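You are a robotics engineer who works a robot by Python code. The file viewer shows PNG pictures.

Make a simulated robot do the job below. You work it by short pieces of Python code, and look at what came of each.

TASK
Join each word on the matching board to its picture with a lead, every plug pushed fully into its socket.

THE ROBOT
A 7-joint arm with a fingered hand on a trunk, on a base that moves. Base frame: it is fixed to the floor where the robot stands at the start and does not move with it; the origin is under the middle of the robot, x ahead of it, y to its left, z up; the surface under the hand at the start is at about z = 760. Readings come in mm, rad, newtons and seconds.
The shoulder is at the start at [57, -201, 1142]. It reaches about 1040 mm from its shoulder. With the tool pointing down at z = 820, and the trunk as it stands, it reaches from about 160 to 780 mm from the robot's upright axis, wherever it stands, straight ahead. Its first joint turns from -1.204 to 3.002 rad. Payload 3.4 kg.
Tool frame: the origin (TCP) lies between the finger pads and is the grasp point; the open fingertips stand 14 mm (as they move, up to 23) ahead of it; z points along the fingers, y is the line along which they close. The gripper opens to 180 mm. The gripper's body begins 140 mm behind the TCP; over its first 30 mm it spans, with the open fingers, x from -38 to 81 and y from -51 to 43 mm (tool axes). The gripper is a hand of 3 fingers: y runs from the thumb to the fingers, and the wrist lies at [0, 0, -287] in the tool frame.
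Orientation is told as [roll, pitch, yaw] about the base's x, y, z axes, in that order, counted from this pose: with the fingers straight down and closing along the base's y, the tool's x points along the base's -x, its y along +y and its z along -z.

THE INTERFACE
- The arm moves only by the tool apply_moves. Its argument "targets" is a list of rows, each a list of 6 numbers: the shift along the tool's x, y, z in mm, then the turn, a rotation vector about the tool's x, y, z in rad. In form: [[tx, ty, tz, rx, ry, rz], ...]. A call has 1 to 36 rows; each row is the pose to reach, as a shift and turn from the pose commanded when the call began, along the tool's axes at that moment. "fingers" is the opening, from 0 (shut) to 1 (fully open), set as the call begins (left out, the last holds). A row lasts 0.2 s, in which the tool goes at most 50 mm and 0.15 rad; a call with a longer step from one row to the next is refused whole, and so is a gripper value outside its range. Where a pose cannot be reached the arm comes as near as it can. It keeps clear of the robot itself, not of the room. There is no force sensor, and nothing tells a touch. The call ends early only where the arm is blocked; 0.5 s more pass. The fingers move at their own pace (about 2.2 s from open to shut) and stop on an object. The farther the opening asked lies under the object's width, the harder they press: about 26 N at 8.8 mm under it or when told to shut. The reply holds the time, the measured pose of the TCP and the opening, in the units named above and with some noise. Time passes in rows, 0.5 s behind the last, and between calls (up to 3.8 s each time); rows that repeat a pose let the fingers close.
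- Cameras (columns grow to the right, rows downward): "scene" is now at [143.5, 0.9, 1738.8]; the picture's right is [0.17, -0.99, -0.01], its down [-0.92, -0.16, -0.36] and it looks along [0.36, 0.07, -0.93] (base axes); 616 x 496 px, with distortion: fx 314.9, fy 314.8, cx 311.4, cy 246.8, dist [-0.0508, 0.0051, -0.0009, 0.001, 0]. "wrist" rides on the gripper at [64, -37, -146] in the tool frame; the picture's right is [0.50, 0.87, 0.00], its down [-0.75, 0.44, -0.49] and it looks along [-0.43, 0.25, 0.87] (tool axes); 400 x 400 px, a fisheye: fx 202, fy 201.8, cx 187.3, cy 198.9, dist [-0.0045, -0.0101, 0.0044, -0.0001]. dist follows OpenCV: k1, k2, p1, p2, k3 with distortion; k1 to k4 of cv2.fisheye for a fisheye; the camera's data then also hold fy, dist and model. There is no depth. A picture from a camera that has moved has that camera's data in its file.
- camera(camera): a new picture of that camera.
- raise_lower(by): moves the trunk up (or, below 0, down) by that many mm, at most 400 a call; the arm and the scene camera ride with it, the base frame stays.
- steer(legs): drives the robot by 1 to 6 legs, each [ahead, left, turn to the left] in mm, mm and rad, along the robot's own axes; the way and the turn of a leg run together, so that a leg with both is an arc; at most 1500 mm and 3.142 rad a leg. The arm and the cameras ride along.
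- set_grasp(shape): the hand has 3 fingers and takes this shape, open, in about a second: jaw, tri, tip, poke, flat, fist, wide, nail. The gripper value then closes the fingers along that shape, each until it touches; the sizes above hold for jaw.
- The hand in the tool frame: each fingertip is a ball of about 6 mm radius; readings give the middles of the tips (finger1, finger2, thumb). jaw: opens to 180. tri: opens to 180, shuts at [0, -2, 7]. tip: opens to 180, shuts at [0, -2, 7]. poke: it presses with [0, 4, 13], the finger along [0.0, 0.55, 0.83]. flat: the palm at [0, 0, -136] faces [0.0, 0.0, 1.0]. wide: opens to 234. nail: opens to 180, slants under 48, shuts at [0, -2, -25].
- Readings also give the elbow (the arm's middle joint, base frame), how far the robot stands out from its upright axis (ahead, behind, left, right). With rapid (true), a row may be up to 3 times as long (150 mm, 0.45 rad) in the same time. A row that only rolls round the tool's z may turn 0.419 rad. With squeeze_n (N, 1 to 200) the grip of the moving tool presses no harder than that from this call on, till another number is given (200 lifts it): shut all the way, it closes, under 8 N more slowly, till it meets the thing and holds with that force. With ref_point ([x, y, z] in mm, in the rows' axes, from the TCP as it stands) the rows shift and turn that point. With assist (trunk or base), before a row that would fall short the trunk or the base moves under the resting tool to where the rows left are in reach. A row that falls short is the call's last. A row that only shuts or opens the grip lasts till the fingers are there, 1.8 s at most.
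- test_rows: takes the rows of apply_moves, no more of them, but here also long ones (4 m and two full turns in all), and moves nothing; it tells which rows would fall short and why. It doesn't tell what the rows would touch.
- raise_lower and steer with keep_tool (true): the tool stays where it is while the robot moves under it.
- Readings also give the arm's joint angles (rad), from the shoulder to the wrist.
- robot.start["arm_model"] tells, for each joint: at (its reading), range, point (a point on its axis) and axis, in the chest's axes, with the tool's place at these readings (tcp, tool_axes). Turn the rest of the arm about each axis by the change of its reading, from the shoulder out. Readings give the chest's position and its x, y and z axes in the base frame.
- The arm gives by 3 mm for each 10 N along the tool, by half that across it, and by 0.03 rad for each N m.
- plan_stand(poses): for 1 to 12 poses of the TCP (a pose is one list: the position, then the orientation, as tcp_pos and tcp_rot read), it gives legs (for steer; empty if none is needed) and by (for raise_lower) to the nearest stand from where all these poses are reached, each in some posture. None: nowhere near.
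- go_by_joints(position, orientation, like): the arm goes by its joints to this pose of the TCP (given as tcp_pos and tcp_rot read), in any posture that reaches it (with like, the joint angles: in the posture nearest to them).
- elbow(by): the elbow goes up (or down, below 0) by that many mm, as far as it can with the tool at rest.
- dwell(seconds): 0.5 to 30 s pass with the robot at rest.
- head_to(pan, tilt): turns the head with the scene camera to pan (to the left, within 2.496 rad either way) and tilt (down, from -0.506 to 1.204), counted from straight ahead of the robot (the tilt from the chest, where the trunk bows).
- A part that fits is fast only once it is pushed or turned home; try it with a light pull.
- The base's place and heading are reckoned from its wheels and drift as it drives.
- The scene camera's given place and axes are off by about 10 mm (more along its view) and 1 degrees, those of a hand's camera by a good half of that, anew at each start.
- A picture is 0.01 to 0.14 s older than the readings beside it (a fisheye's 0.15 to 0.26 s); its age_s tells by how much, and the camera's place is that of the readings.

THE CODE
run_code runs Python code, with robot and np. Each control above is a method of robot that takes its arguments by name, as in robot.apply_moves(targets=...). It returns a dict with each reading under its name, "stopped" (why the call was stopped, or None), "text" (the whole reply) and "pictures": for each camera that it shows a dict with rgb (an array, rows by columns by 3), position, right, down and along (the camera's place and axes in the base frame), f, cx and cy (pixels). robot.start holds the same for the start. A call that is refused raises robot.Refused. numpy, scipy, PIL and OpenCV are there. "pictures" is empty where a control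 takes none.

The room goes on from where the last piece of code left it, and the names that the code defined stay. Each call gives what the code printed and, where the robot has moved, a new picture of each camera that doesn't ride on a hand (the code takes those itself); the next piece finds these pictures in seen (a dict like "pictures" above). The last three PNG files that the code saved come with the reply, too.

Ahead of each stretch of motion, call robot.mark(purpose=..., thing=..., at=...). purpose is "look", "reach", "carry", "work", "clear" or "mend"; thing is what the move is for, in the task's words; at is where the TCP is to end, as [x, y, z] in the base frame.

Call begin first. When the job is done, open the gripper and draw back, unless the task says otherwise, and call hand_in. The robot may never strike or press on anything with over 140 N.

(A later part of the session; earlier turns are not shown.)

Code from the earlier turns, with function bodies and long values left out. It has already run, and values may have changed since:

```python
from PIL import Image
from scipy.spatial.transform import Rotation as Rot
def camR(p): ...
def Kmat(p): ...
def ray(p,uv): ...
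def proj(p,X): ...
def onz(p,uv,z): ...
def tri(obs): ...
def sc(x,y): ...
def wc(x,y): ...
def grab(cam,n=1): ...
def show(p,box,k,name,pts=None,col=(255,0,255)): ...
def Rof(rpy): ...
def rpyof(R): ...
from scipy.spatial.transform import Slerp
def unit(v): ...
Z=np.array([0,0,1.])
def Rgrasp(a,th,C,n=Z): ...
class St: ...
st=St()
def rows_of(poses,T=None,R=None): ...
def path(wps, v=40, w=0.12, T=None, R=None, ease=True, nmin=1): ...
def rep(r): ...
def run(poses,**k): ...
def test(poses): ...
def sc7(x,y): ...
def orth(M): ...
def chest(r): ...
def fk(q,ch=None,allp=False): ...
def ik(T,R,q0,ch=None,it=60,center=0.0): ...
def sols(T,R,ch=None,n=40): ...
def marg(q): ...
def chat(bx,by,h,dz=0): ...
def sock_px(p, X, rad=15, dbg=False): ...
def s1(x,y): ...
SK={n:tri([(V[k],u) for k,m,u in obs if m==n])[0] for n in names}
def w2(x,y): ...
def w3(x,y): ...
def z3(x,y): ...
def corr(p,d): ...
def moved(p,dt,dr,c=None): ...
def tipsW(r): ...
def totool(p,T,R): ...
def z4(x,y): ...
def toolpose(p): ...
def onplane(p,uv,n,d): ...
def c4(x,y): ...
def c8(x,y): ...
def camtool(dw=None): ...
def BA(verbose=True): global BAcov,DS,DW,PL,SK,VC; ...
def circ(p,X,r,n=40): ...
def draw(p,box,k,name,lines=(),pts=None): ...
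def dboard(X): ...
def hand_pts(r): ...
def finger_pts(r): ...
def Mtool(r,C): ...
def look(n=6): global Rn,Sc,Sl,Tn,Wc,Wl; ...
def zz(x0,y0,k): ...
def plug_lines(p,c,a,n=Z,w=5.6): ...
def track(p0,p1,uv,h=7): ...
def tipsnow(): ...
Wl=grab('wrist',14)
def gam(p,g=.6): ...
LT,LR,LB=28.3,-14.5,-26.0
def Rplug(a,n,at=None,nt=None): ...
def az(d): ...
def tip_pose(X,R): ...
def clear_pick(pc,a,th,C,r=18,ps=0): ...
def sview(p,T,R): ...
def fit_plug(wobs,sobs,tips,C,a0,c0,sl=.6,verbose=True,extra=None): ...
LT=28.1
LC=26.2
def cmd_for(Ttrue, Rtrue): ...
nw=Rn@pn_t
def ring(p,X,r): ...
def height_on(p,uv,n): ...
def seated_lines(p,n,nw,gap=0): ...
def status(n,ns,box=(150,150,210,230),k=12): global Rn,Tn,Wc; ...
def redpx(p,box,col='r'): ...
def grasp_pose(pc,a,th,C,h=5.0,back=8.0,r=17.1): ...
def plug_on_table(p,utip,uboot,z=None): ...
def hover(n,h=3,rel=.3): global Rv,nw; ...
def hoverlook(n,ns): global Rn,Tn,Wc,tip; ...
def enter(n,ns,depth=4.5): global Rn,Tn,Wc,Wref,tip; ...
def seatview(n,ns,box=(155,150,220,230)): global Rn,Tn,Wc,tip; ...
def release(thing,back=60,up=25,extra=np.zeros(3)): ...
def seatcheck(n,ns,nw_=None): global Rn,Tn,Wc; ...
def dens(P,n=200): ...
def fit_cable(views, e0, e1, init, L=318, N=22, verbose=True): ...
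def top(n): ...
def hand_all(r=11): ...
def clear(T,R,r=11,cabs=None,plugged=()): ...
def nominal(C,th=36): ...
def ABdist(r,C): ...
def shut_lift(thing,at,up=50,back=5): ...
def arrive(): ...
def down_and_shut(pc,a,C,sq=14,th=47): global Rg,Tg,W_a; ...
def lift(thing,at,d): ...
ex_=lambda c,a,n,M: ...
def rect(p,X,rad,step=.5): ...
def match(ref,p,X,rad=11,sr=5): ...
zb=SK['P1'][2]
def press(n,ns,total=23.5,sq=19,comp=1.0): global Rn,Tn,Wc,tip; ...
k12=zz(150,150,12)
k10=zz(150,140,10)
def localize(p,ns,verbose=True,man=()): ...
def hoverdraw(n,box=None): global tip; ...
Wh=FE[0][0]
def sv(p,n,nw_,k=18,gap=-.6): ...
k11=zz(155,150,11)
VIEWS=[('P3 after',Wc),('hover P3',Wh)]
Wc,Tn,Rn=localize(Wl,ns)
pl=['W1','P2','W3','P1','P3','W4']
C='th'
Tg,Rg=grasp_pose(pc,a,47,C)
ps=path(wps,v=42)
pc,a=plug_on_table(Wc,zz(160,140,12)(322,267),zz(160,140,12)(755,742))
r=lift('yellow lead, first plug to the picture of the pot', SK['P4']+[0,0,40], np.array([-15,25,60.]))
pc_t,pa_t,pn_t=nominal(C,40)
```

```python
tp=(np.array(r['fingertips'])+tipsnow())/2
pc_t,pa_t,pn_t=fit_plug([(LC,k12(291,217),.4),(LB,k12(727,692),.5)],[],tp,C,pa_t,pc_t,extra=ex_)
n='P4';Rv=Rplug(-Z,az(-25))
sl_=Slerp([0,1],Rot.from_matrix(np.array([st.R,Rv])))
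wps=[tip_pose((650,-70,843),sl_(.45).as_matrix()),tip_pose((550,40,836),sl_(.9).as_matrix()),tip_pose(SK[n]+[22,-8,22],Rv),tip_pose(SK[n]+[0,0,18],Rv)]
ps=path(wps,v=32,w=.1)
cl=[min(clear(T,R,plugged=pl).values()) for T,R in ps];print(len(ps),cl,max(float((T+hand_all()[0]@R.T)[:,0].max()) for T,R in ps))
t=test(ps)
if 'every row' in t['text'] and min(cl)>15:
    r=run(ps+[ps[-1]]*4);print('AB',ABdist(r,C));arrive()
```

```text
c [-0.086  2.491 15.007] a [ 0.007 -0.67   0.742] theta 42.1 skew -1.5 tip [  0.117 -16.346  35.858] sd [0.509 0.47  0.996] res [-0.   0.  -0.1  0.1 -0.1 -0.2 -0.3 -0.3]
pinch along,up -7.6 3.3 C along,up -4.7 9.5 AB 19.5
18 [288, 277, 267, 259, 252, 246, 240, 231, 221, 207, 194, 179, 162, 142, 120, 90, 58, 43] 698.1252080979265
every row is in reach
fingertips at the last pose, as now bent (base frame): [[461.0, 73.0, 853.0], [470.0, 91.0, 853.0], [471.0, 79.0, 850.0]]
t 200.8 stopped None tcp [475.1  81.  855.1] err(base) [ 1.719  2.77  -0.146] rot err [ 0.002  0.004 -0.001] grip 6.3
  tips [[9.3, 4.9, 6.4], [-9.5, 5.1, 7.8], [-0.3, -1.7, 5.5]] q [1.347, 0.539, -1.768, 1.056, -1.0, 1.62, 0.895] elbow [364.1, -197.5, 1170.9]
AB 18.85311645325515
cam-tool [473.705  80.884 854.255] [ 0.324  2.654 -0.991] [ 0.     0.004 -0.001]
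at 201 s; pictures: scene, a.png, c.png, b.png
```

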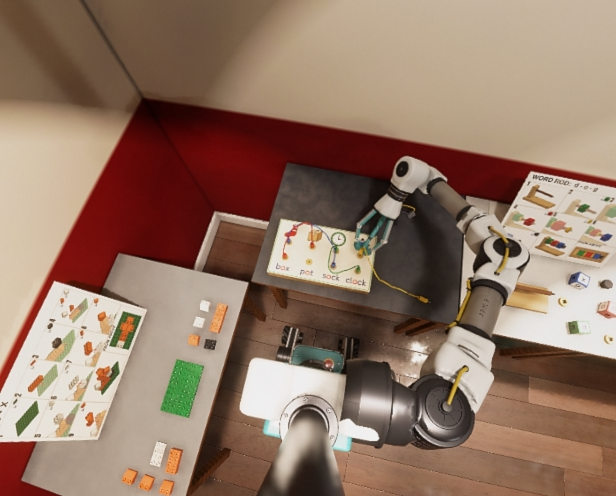

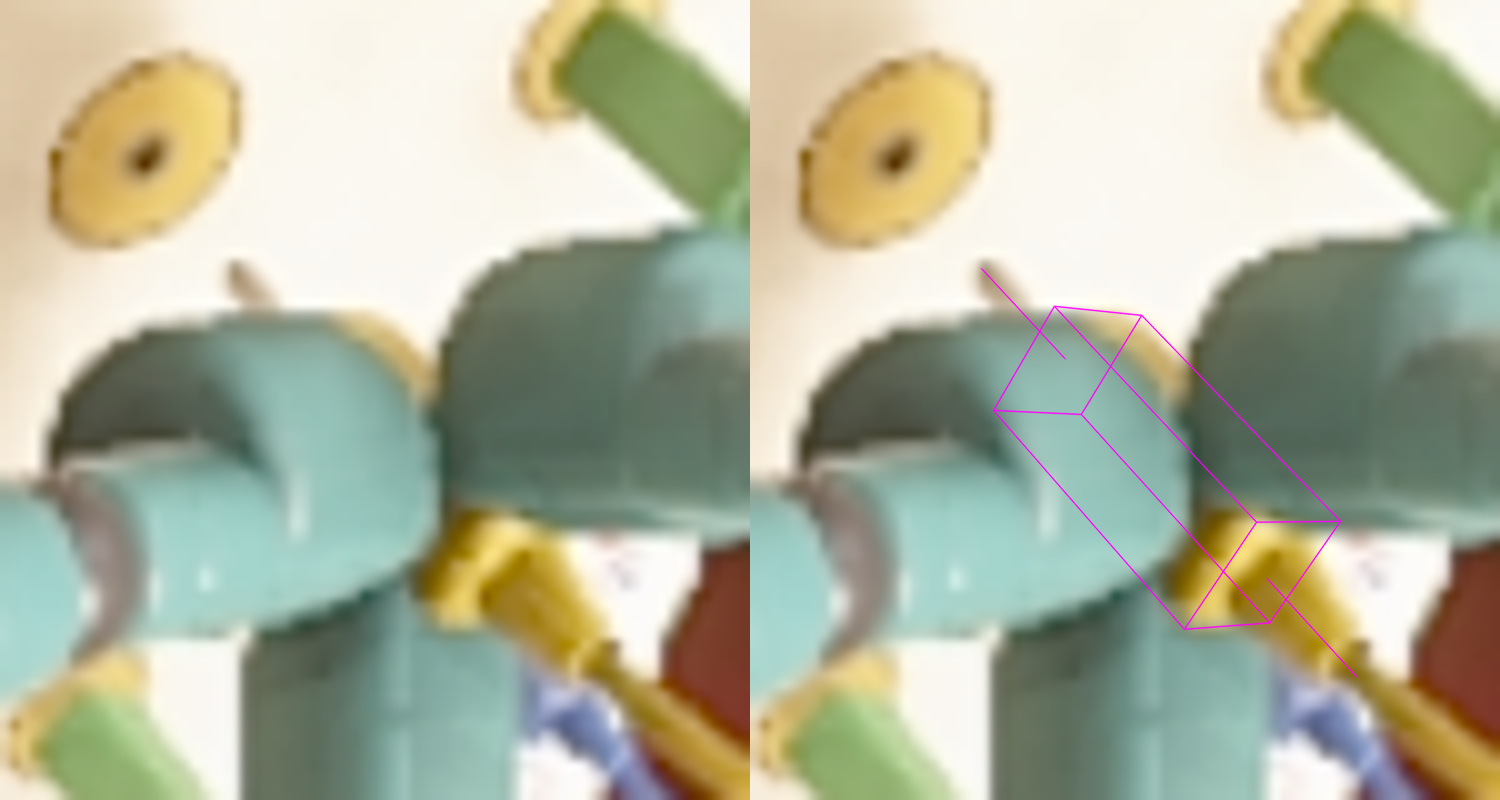

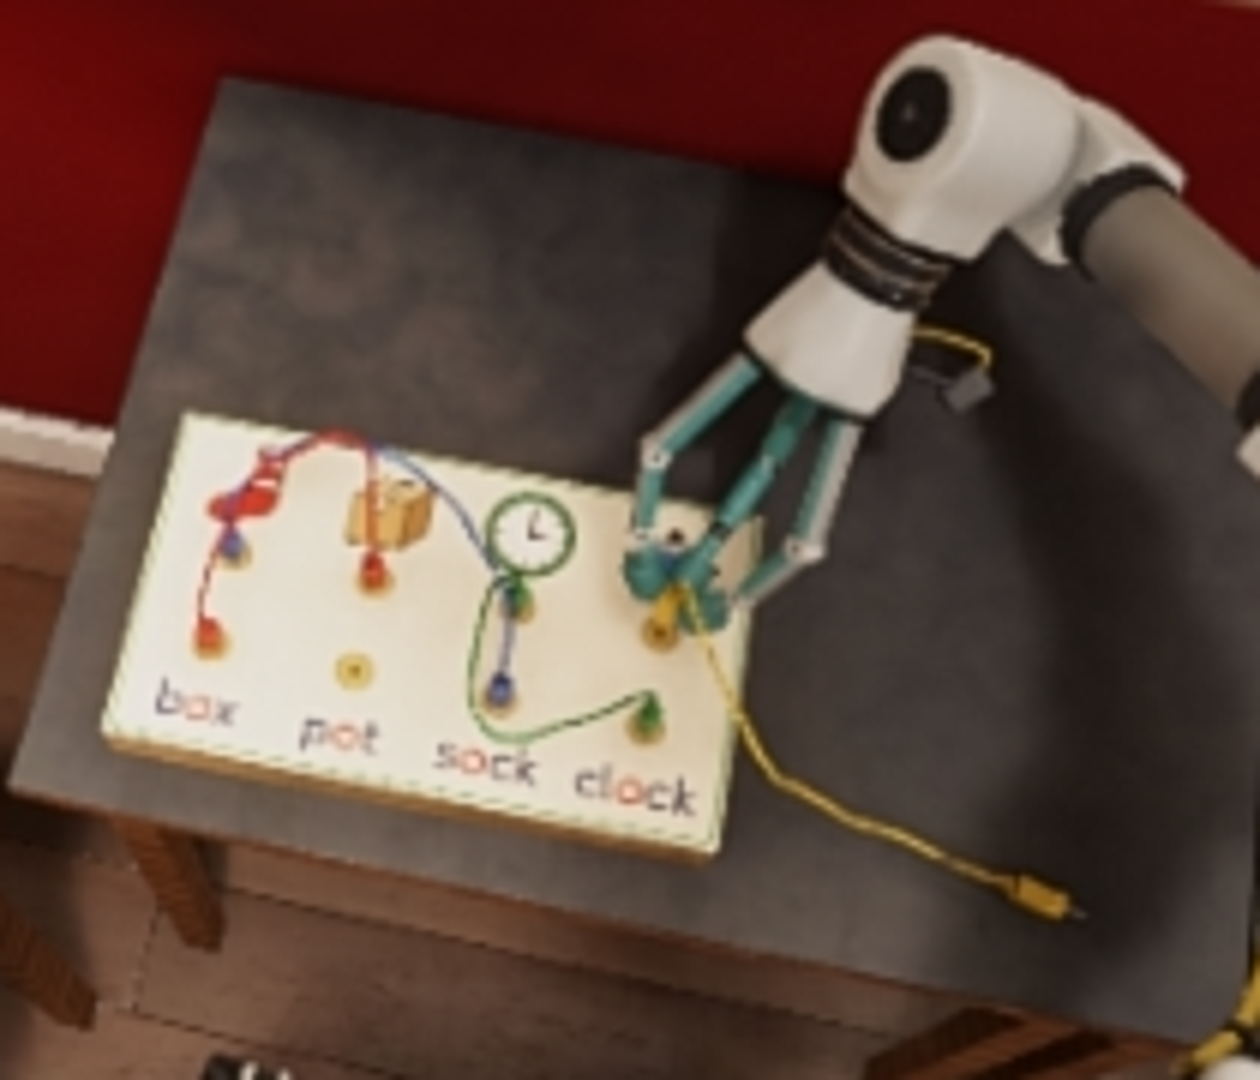

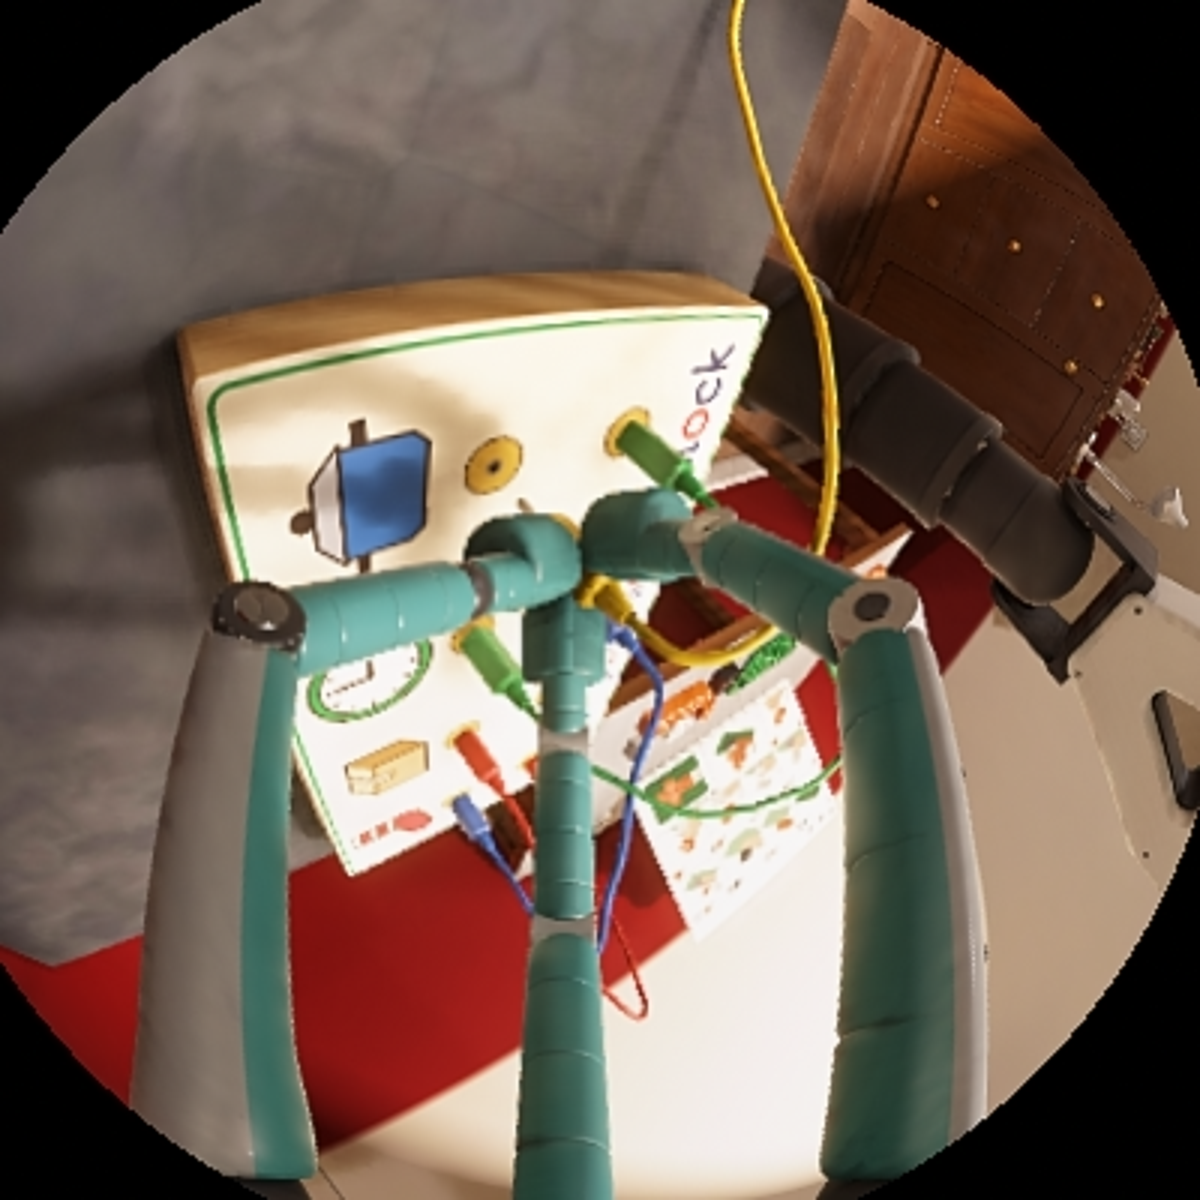

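```python
FE=[(Wh,onz(Wh,w3(u,v),zb)) for u,v in [(228,302),(285,170),(375,170),(780,118),(430,703),(465,785)]]
Wc,Tn,Rn=localize(Wl,['P4']);print(Tn-st.T)
tp=(np.array(r['fingertips'])+tipsnow())/2
pc_t,pa_t,pn_t=fit_plug([(LC,k10(240,275),.4),(LB,k10(597,665),.5)],[],tp,C,pa_t,pc_t,extra=ex_)
print('tip',Tn+Rn@(pc_t+LT*pa_t)-SK[n],'axis',Rn@pa_t)
box=(160,155,220,215)
Image.fromarray(np.hstack([show(gam(Wl),box,14,None),draw(gam(Wl),box,14,None,plug_lines(camtool(),pc_t,pa_t,pn_t)+[circ(camtool(),pc_t+LC*pa_t,1.9)])])).save('a.png')
VIEWS.append(('arr P4',Wc))
Image.fromarray(sv(Wc,'W4',az(242))).save('b.png');Image.fromarray(sv(Wc,'P3',az(-40))).save('c.png')
```

```text
loc [ 0.393 -0.91  -0.467 -0.001  0.001  0.002] [ 0.26  0.14 -0.09  0.03  0.01 -0.11 -0.14 -0.02 -0.03  0.01  0.08 -0.12]
[ 0.718  1.745 -1.459]
c [-0.003  1.889 15.944] a [ 0.002 -0.659  0.752] theta 41.2 skew -1.5 tip [  0.047 -16.633  37.076] sd [0.513 0.469 1.012] res [-0.   0.  -0.1  0.1 -0.1 -0.2 -0.3 -0.3]
pinch along,up -8.5 3.4 C along,up -5.5 9.6 AB 19.5
tip [ 0.034  2.041 15.491] axis [-0.015  0.011 -1.   ]
box (194, 127, 244, 177)
box (139, 196, 189, 246)
at 201 s; pictures: scene, a.png, b.png, c.png
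```

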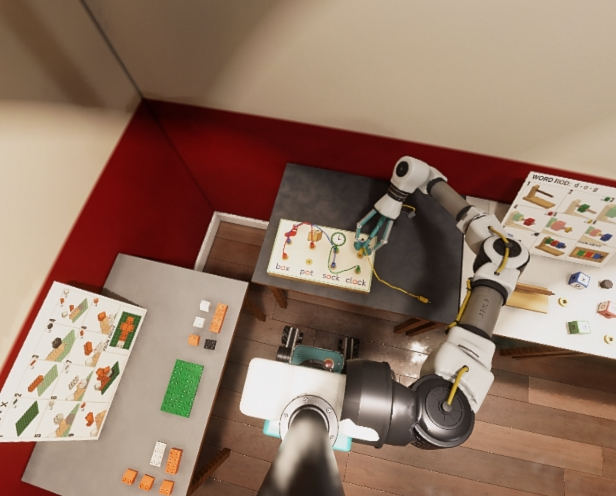

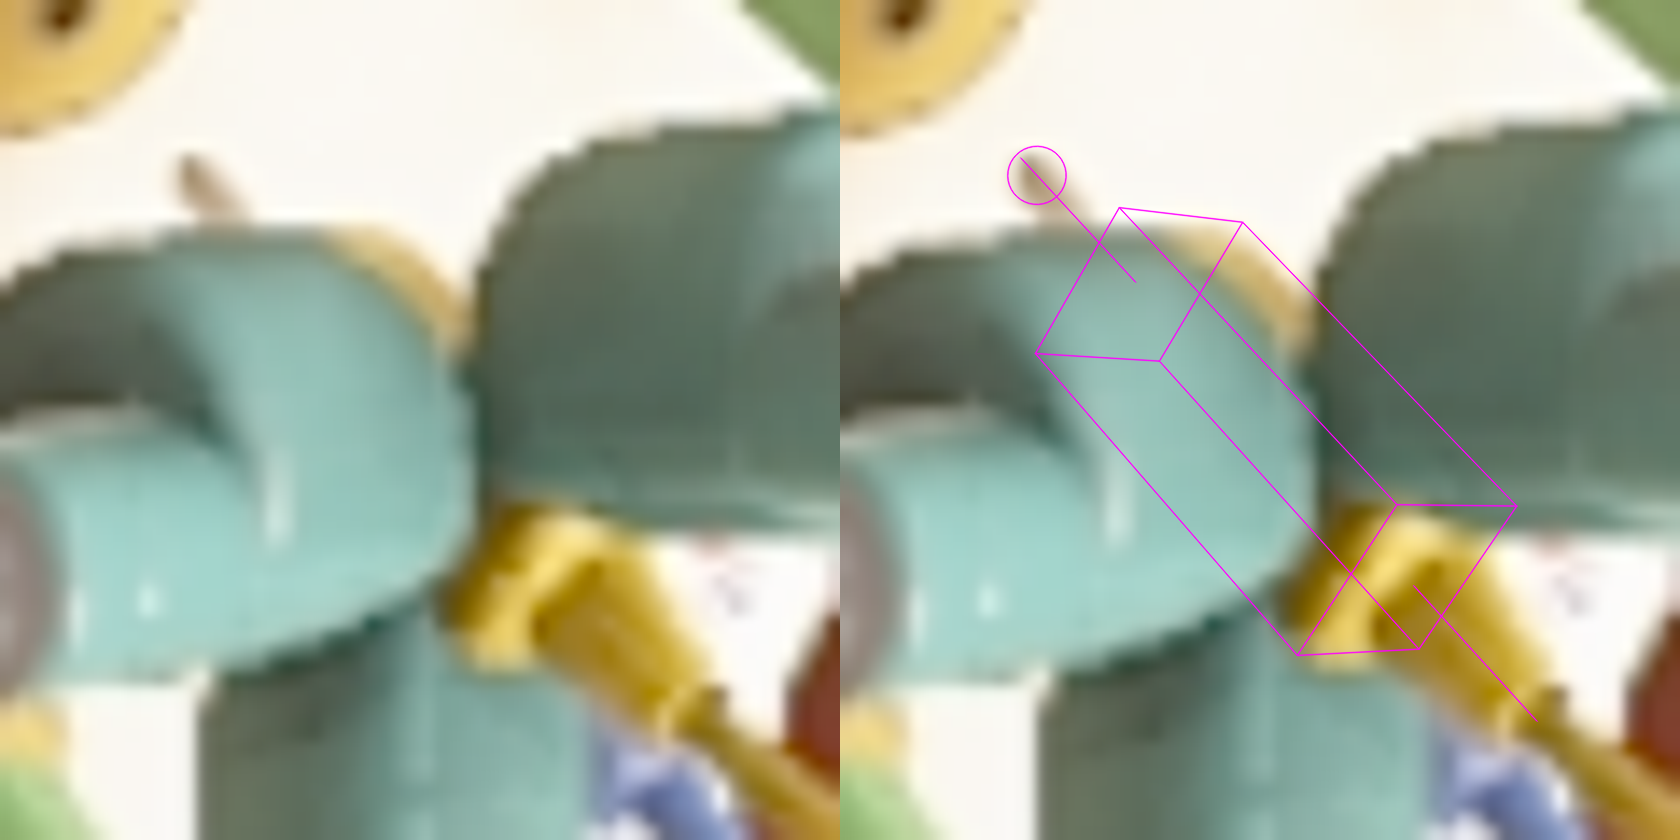

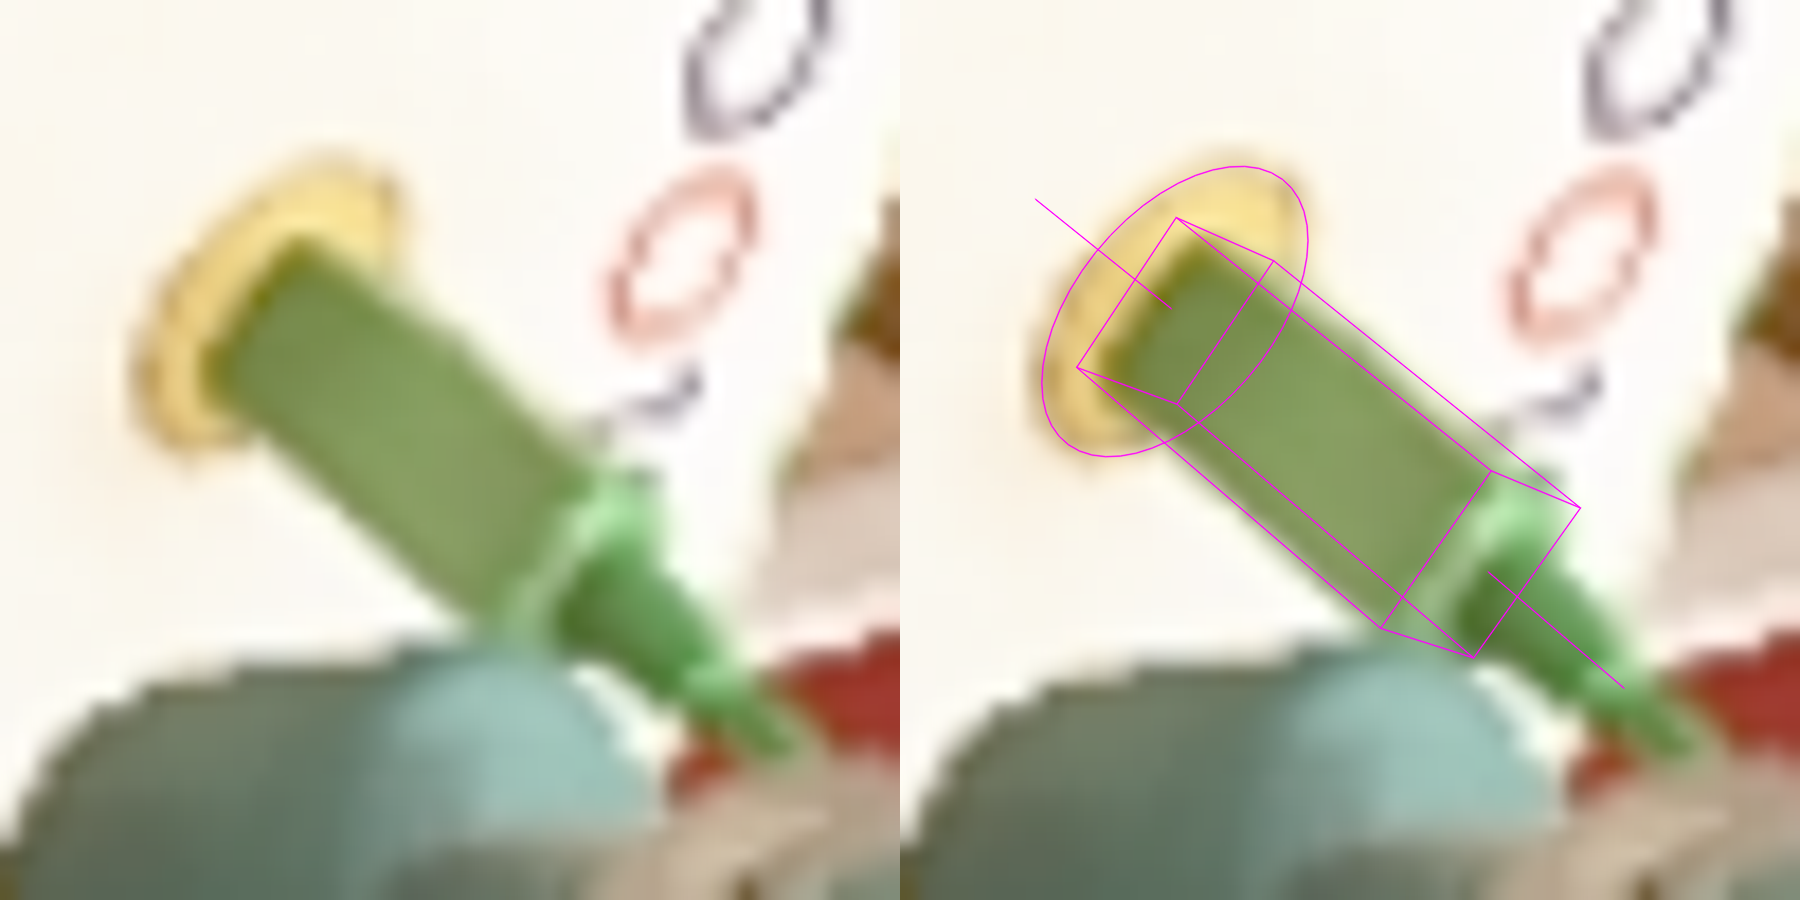

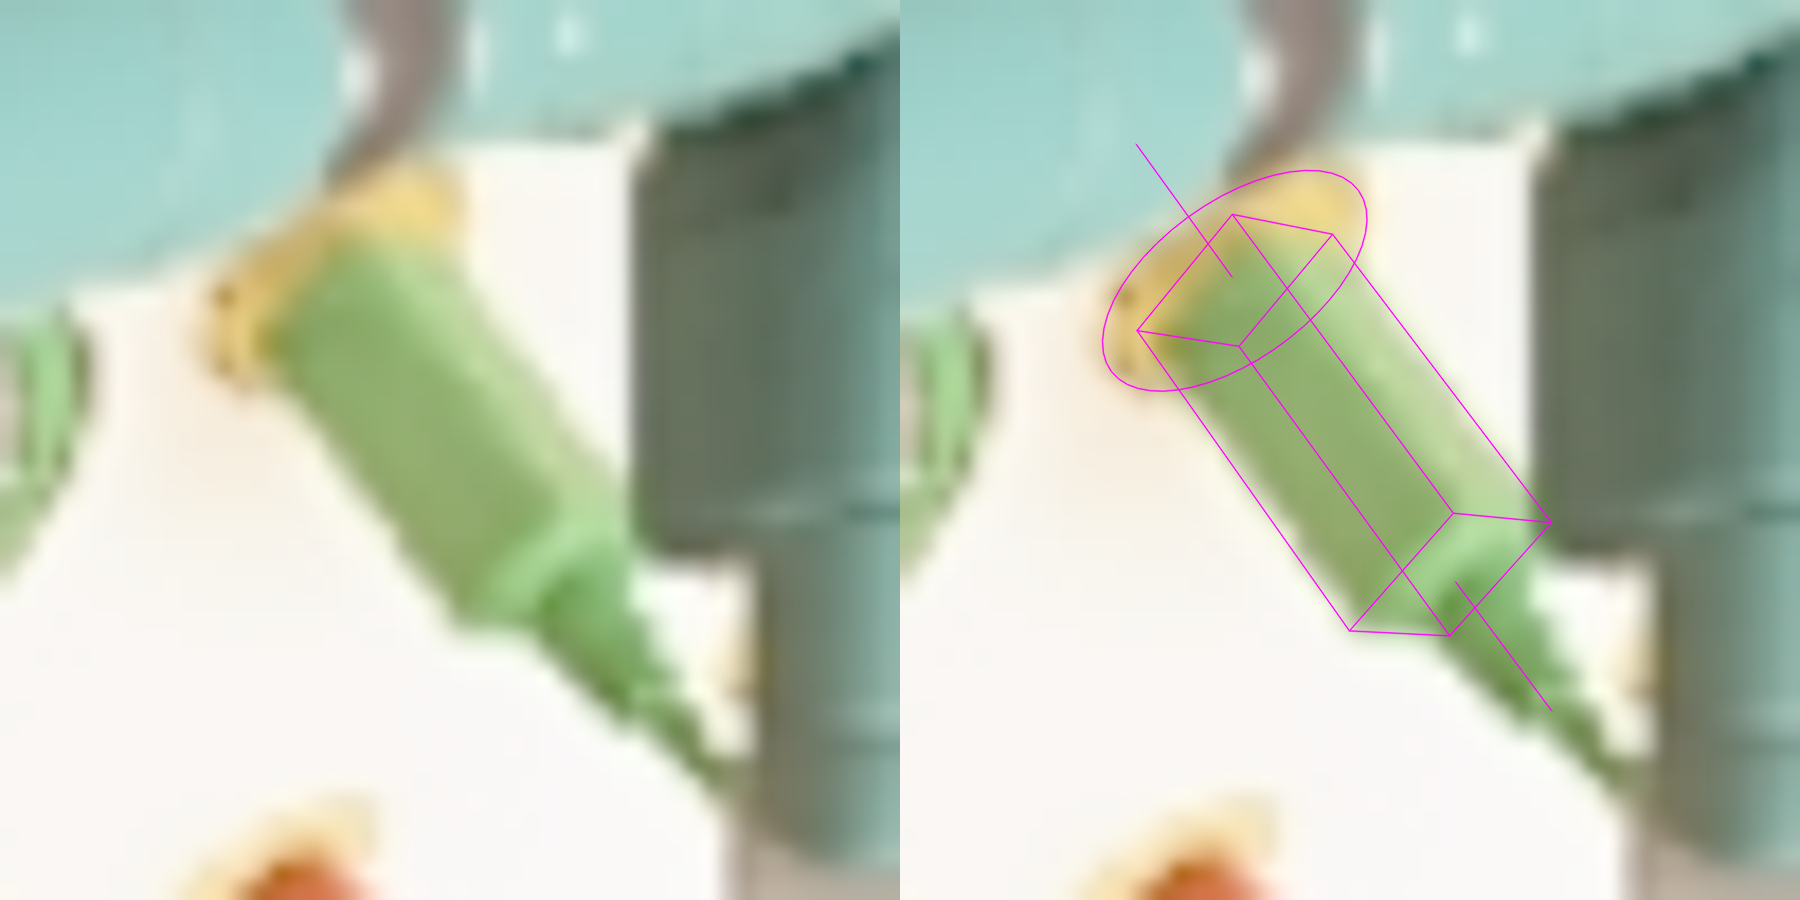

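```python
FE=[(Wc,onz(Wc,w3(u,v),zb)) for u,v in [(308,522),(358,440),(420,440),(715,360),(222,395),(755,322),(385,768),(395,826)]]
ns=[]
robot.mark(purpose='work',thing='yellow plug into the socket of the pot picture',at=(tip_pose(SK[n]+[0,0,-13.5],Rplug(-Z,Rn@pn_t))[0]).tolist())
ps=path([hover(n)],v=6);r=run(ps+[ps[-1]]*3)
hoverlook(n,ns)
```

```text
t 202.3 stopped None tcp [473.3  79.  841.9] err(base) [ 0.048  1.169 -0.063] rot err [-0.001  0.001  0.001] grip 6.3
  tips [[9.3, 4.9, 6.4], [-9.5, 5.1, 7.8], [-0.3, -1.7, 5.5]] q [1.337, 0.543, -1.775, 1.065, -1.021, 1.592, 0.895] elbow [358.5, -196.5, 1170.6]
cam-tool [474.482  79.027 840.554] [ 1.23   1.196 -1.409] [-0.002  0.    -0.001]
loc [-1.391 -0.286  0.543 -0.     0.001  0.002] [ 0.11 -0.06  0.02 -0.07  0.05 -0.16 -0.12  0.05 -0.21  0.15  0.1   0.1   0.2   0.   -0.07 -0.03]
off [-0.161  0.91  -0.866] tip [-0.253  0.302  2.526] axis [ 0.003 -0.002 -1.   ]
box (151, 147, 191, 187)
at 202 s; pictures: scene, a.png
```

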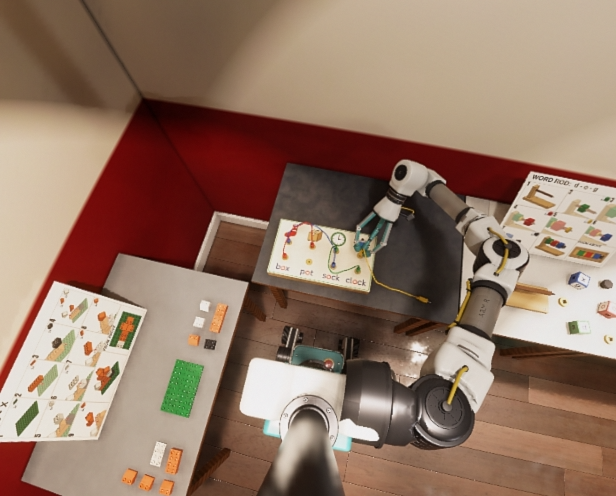

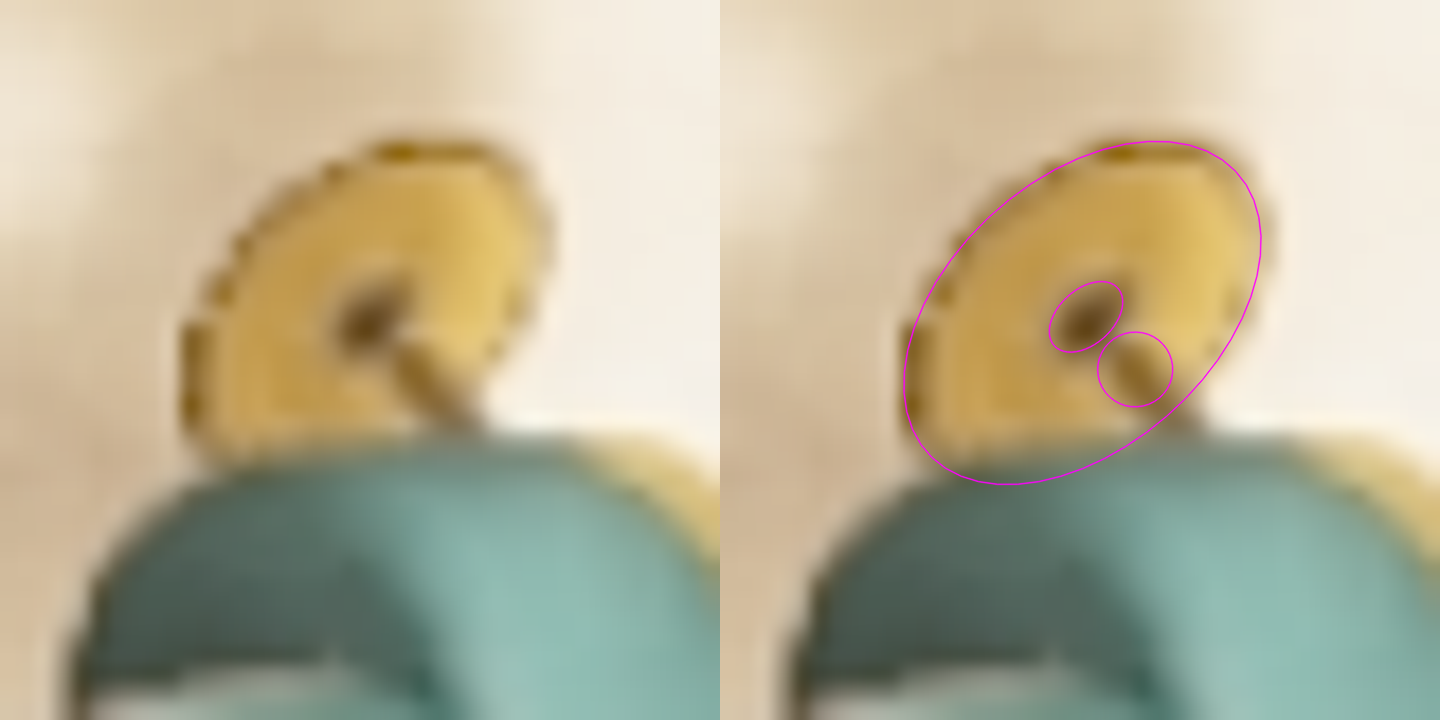

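```python
r=enter(n,ns,depth=5)
```

```text
t 204.0 stopped None tcp [474.5  76.3 835.8] err(base) [ 0.995 -1.229  1.363] rot err [-0.     0.    -0.002] grip 6.6
  tips [[9.3, 4.9, 6.4], [-9.4, 5.8, 6.8], [-0.3, -1.7, 5.5]] q [1.326, 0.538, -1.777, 1.051, -1.023, 1.588, 0.885] elbow [361.3, -200.0, 1163.2]
cam-tool [472.296  77.157 834.202] [-1.209 -0.372 -0.234] [-0.001  0.002 -0.001]
loc [ 0.938  0.394  0.434 -0.    -0.001  0.001] [ 0.09  0.48 -0.03 -0.1   0.06 -0.15 -0.09 -0.01 -0.11 -0.02  0.03  0.12  0.08 -0.17 -0.01  0.04]
off [-0.271  0.022  0.2  ] tip (if not slipped) [-0.119 -0.814 -3.922] axis [ 0.003 -0.    -1.   ]
at 204 s; pictures: scene, a.png
```

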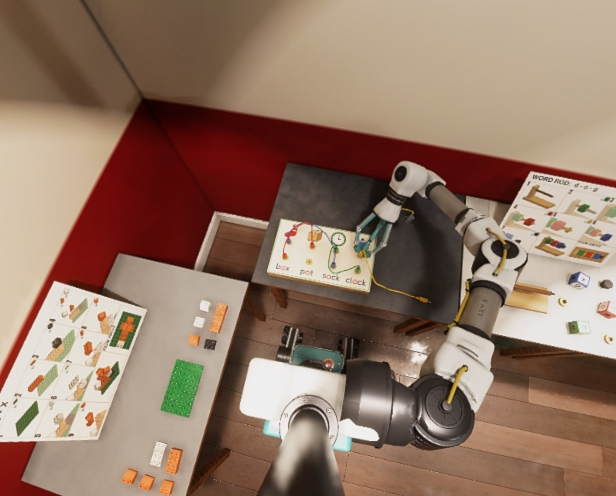

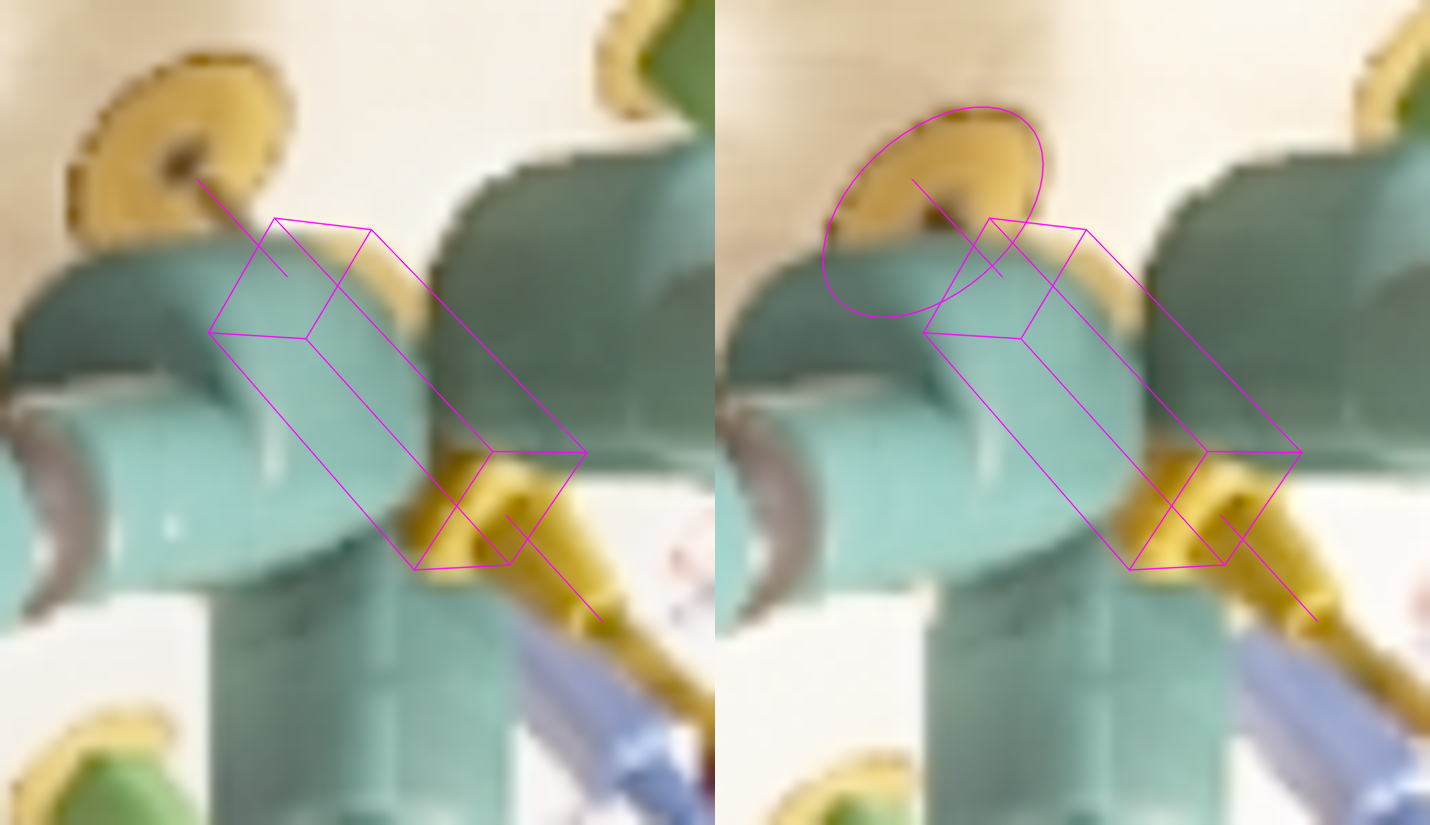

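```python
r=press(n,ns,total=21.0,sq=18,comp=2.5);print('AB',ABdist(r,C))
```

```text
every row is in reach
fingertips at the last pose, as now bent (base frame): [[459.0, 74.0, 815.0], [467.0, 91.0, 816.0], [469.0, 80.0, 812.0]]
t 206.3 stopped None tcp [473.8  78.3 823.2] err(base) [ 2.491 -0.77   5.842] rot err [ 0.001 -0.001 -0.002] grip 6.8
  tips [[10.4, 6.6, 6.9], [-9.8, 7.1, 7.0], [-0.1, -0.4, 4.0]] q [1.307, 0.524, -1.778, 1.023, -1.026, 1.58, 0.866] elbow [360.1, -194.8, 1158.7]
cam-tool [473.809  78.85  822.524] [ 2.5   -0.22   5.165] [ 0.002  0.    -0.002]
loc [-0.557 -0.274 -0.039 -0.002  0.     0.002] [ 0.1  -0.17 -0.05  0.04 -0.02 -0.09 -0.08  0.11  0.04  0.11  0.25 -0.08 -0.18  0.01]
off [ 1.942 -0.494  5.126] tip (if not slipped) [ -0.07    0.286 -16.072] axis [ 0.004  0.001 -1.   ]
AB 20.206434618705007
at 206 s; pictures: scene, a.png
```

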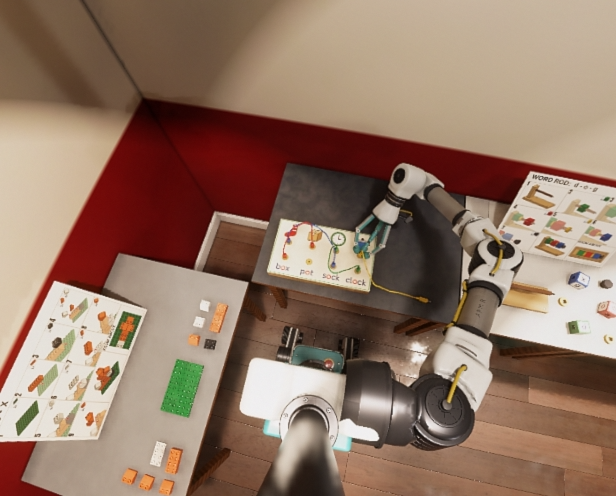

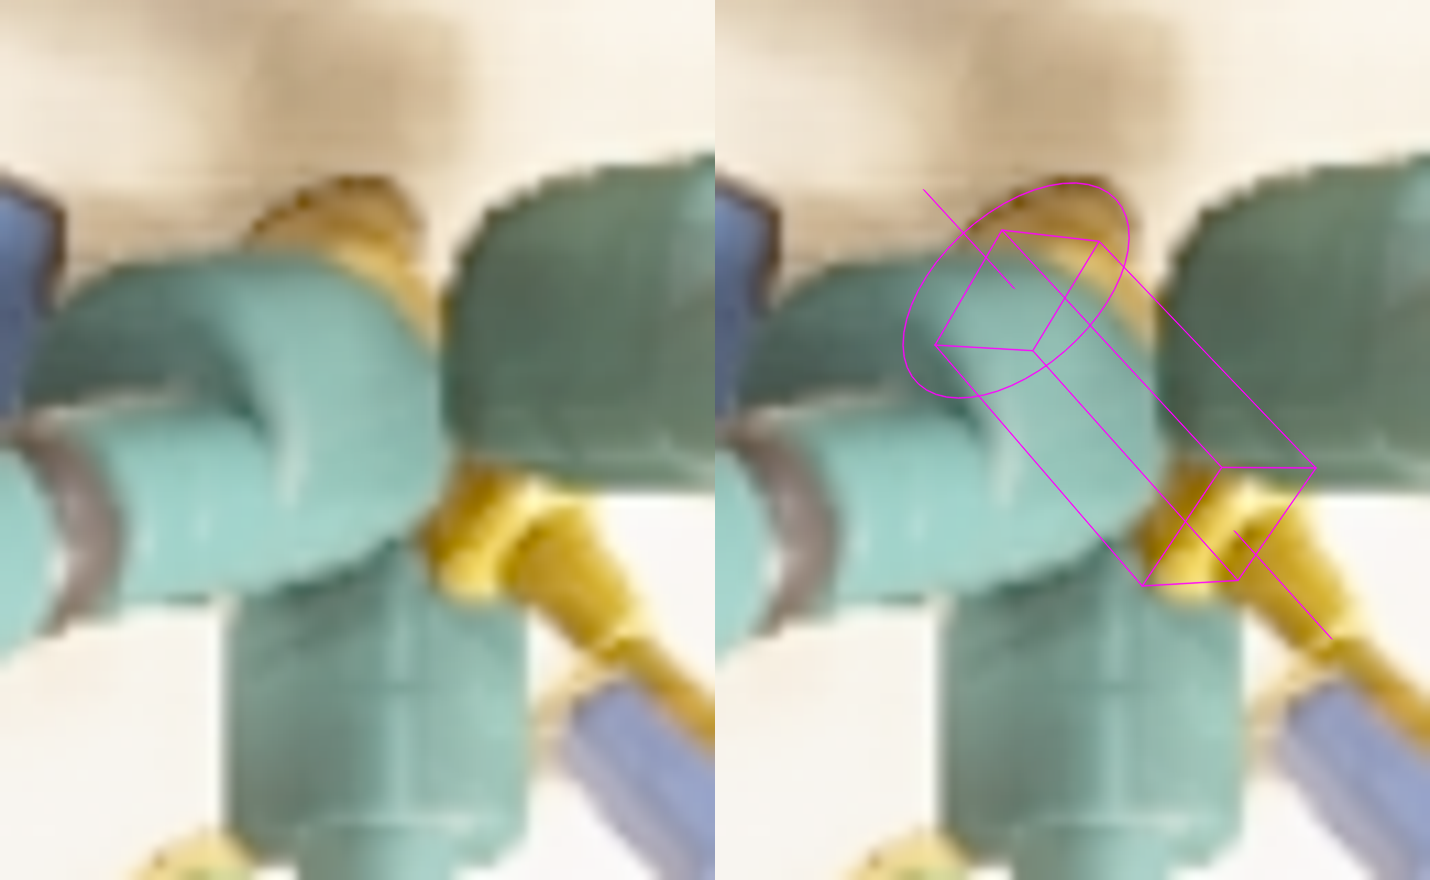

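```python
print(height_on(Wc,k11(622,645),n))
nh=unit(np.r_[nw[:2],0])
ps=path([(st.T-[0,0,2.4]-nh*.8,st.R)],v=1.3)
r=run(ps+[ps[-1]]*1);print('AB',ABdist(r,C))
seatview(n,ns)
```

```text
(np.float64(40.54), -0.0)
t 207.5 stopped None tcp [474.2  77.7 817.5] err(base) [ 3.617 -1.707  2.542] rot err [ 0.    -0.001 -0.003] grip 9.2
  tips [[9.5, -1.7, 4.5], [-9.3, -1.2, 4.3], [-0.1, 3.8, 1.2]] q [1.304, 0.525, -1.778, 1.025, -1.031, 1.569, 0.866] elbow [356.9, -192.9, 1156.7]
AB 18.80771118451153
cam-tool [474.879  78.058 816.48 ] [ 4.296 -1.349  1.521] [-0.002 -0.002 -0.003]
loc [-1.532 -0.122  4.175 -0.001 -0.001  0.003] [-0.01 -0.16  0.12 -0.06 -0.06  0.2 ]
off [ 2.764 -1.471  5.697] tip (if not slipped) [  0.17   -0.468 -17.956] axis [ 0.007 -0.002 -1.   ]
at 207 s; pictures: scene, a.png
```

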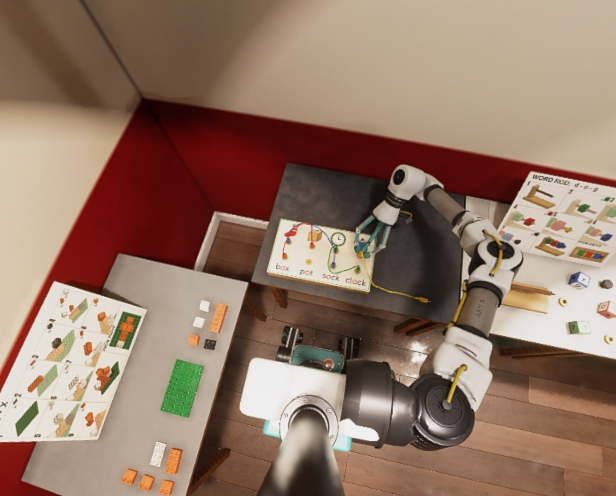

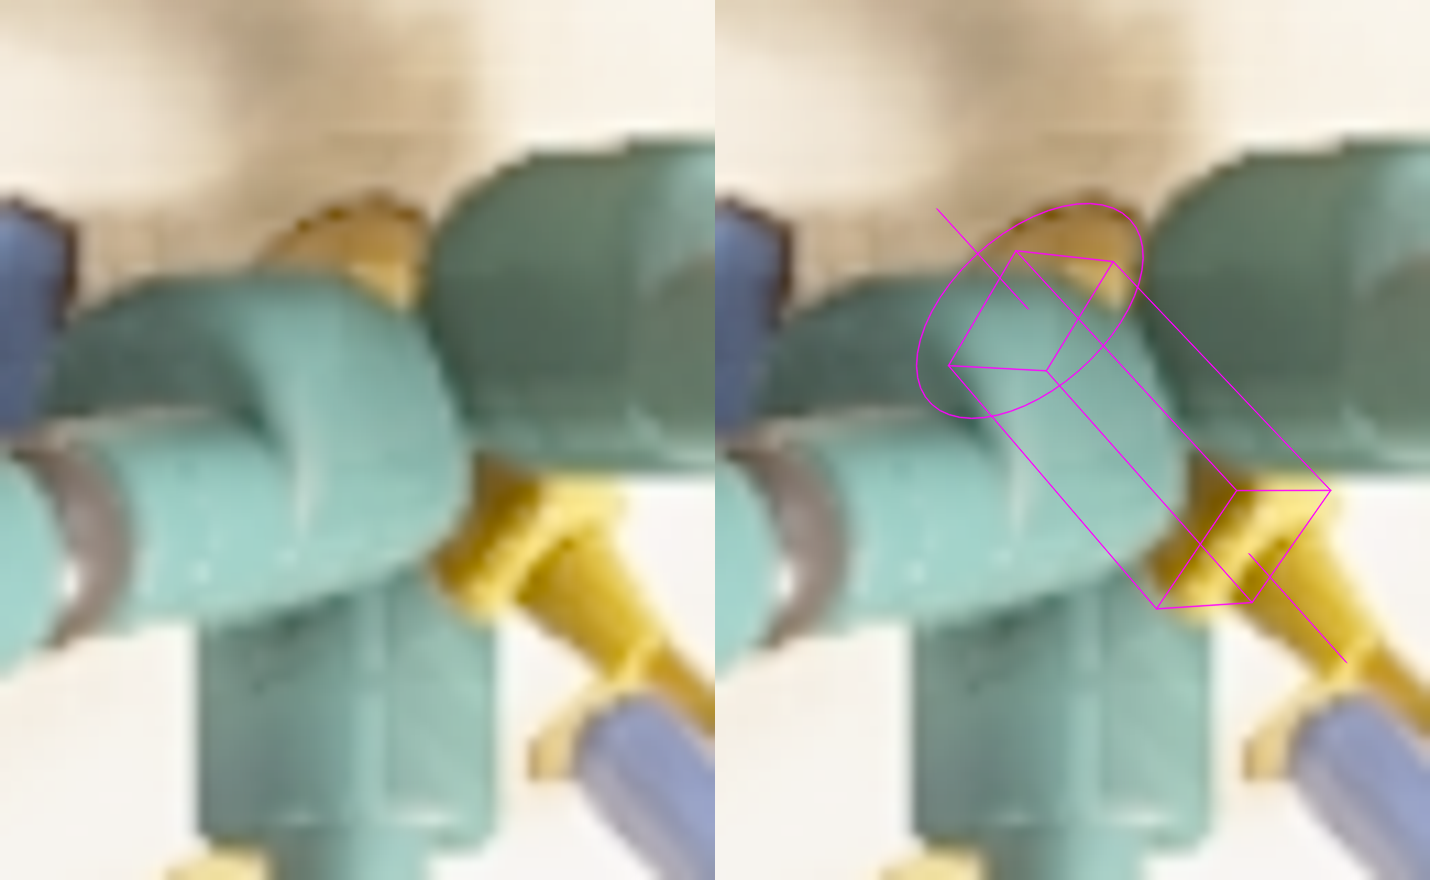

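```python
Te=st.T+nh*4-st.R[:,2]*42+[0,0,14]
robot.mark(purpose='clear',thing='yellow plug in the socket of the pot picture',at=Te.tolist())
p0=(st.T+nh*4+[0,0,2],st.R)
ps=[p0]*2+path([(p0[0]-st.R[:,2]*20+nh*2,st.R),(Te,st.R)],v=14,T=p0[0])
r=run(ps+[ps[-1]]*3,fingers=34/180)
seatcheck(n,ns)
Image.fromarray(sv(Wc,n,nw)).save('a.png');VIEWS.append(('P4 after',Wc))
```

```text
t 209.6 stopped None tcp [498.6  66.  862.1] err(base) [-0.211  0.725  1.457] rot err [-0.001 -0.001  0.001] grip 34.7
  tips [[20.1, 12.5, 6.9], [-19.7, 12.5, 7.2], [0.1, -22.9, 7.9]] q [1.365, 0.518, -1.763, 0.969, -1.012, 1.663, 0.85] elbow [367.2, -193.2, 1177.8]
cam-tool [497.82   65.739 861.665] [-0.992  0.464  1.022] [-0.002  0.001 -0.001]
loc [-0.073 -0.339 -0.694 -0.001  0.     0.002] [-0.03 -0.06  0.33 -0.12  0.09 -0.   -0.25  0.09 -0.19  0.12  0.46 -0.   -0.19 -0.08]
box (164, 137, 214, 197)
box (164, 142, 214, 192)
at 210 s; pictures: scene, b.png, c.png, a.png
```

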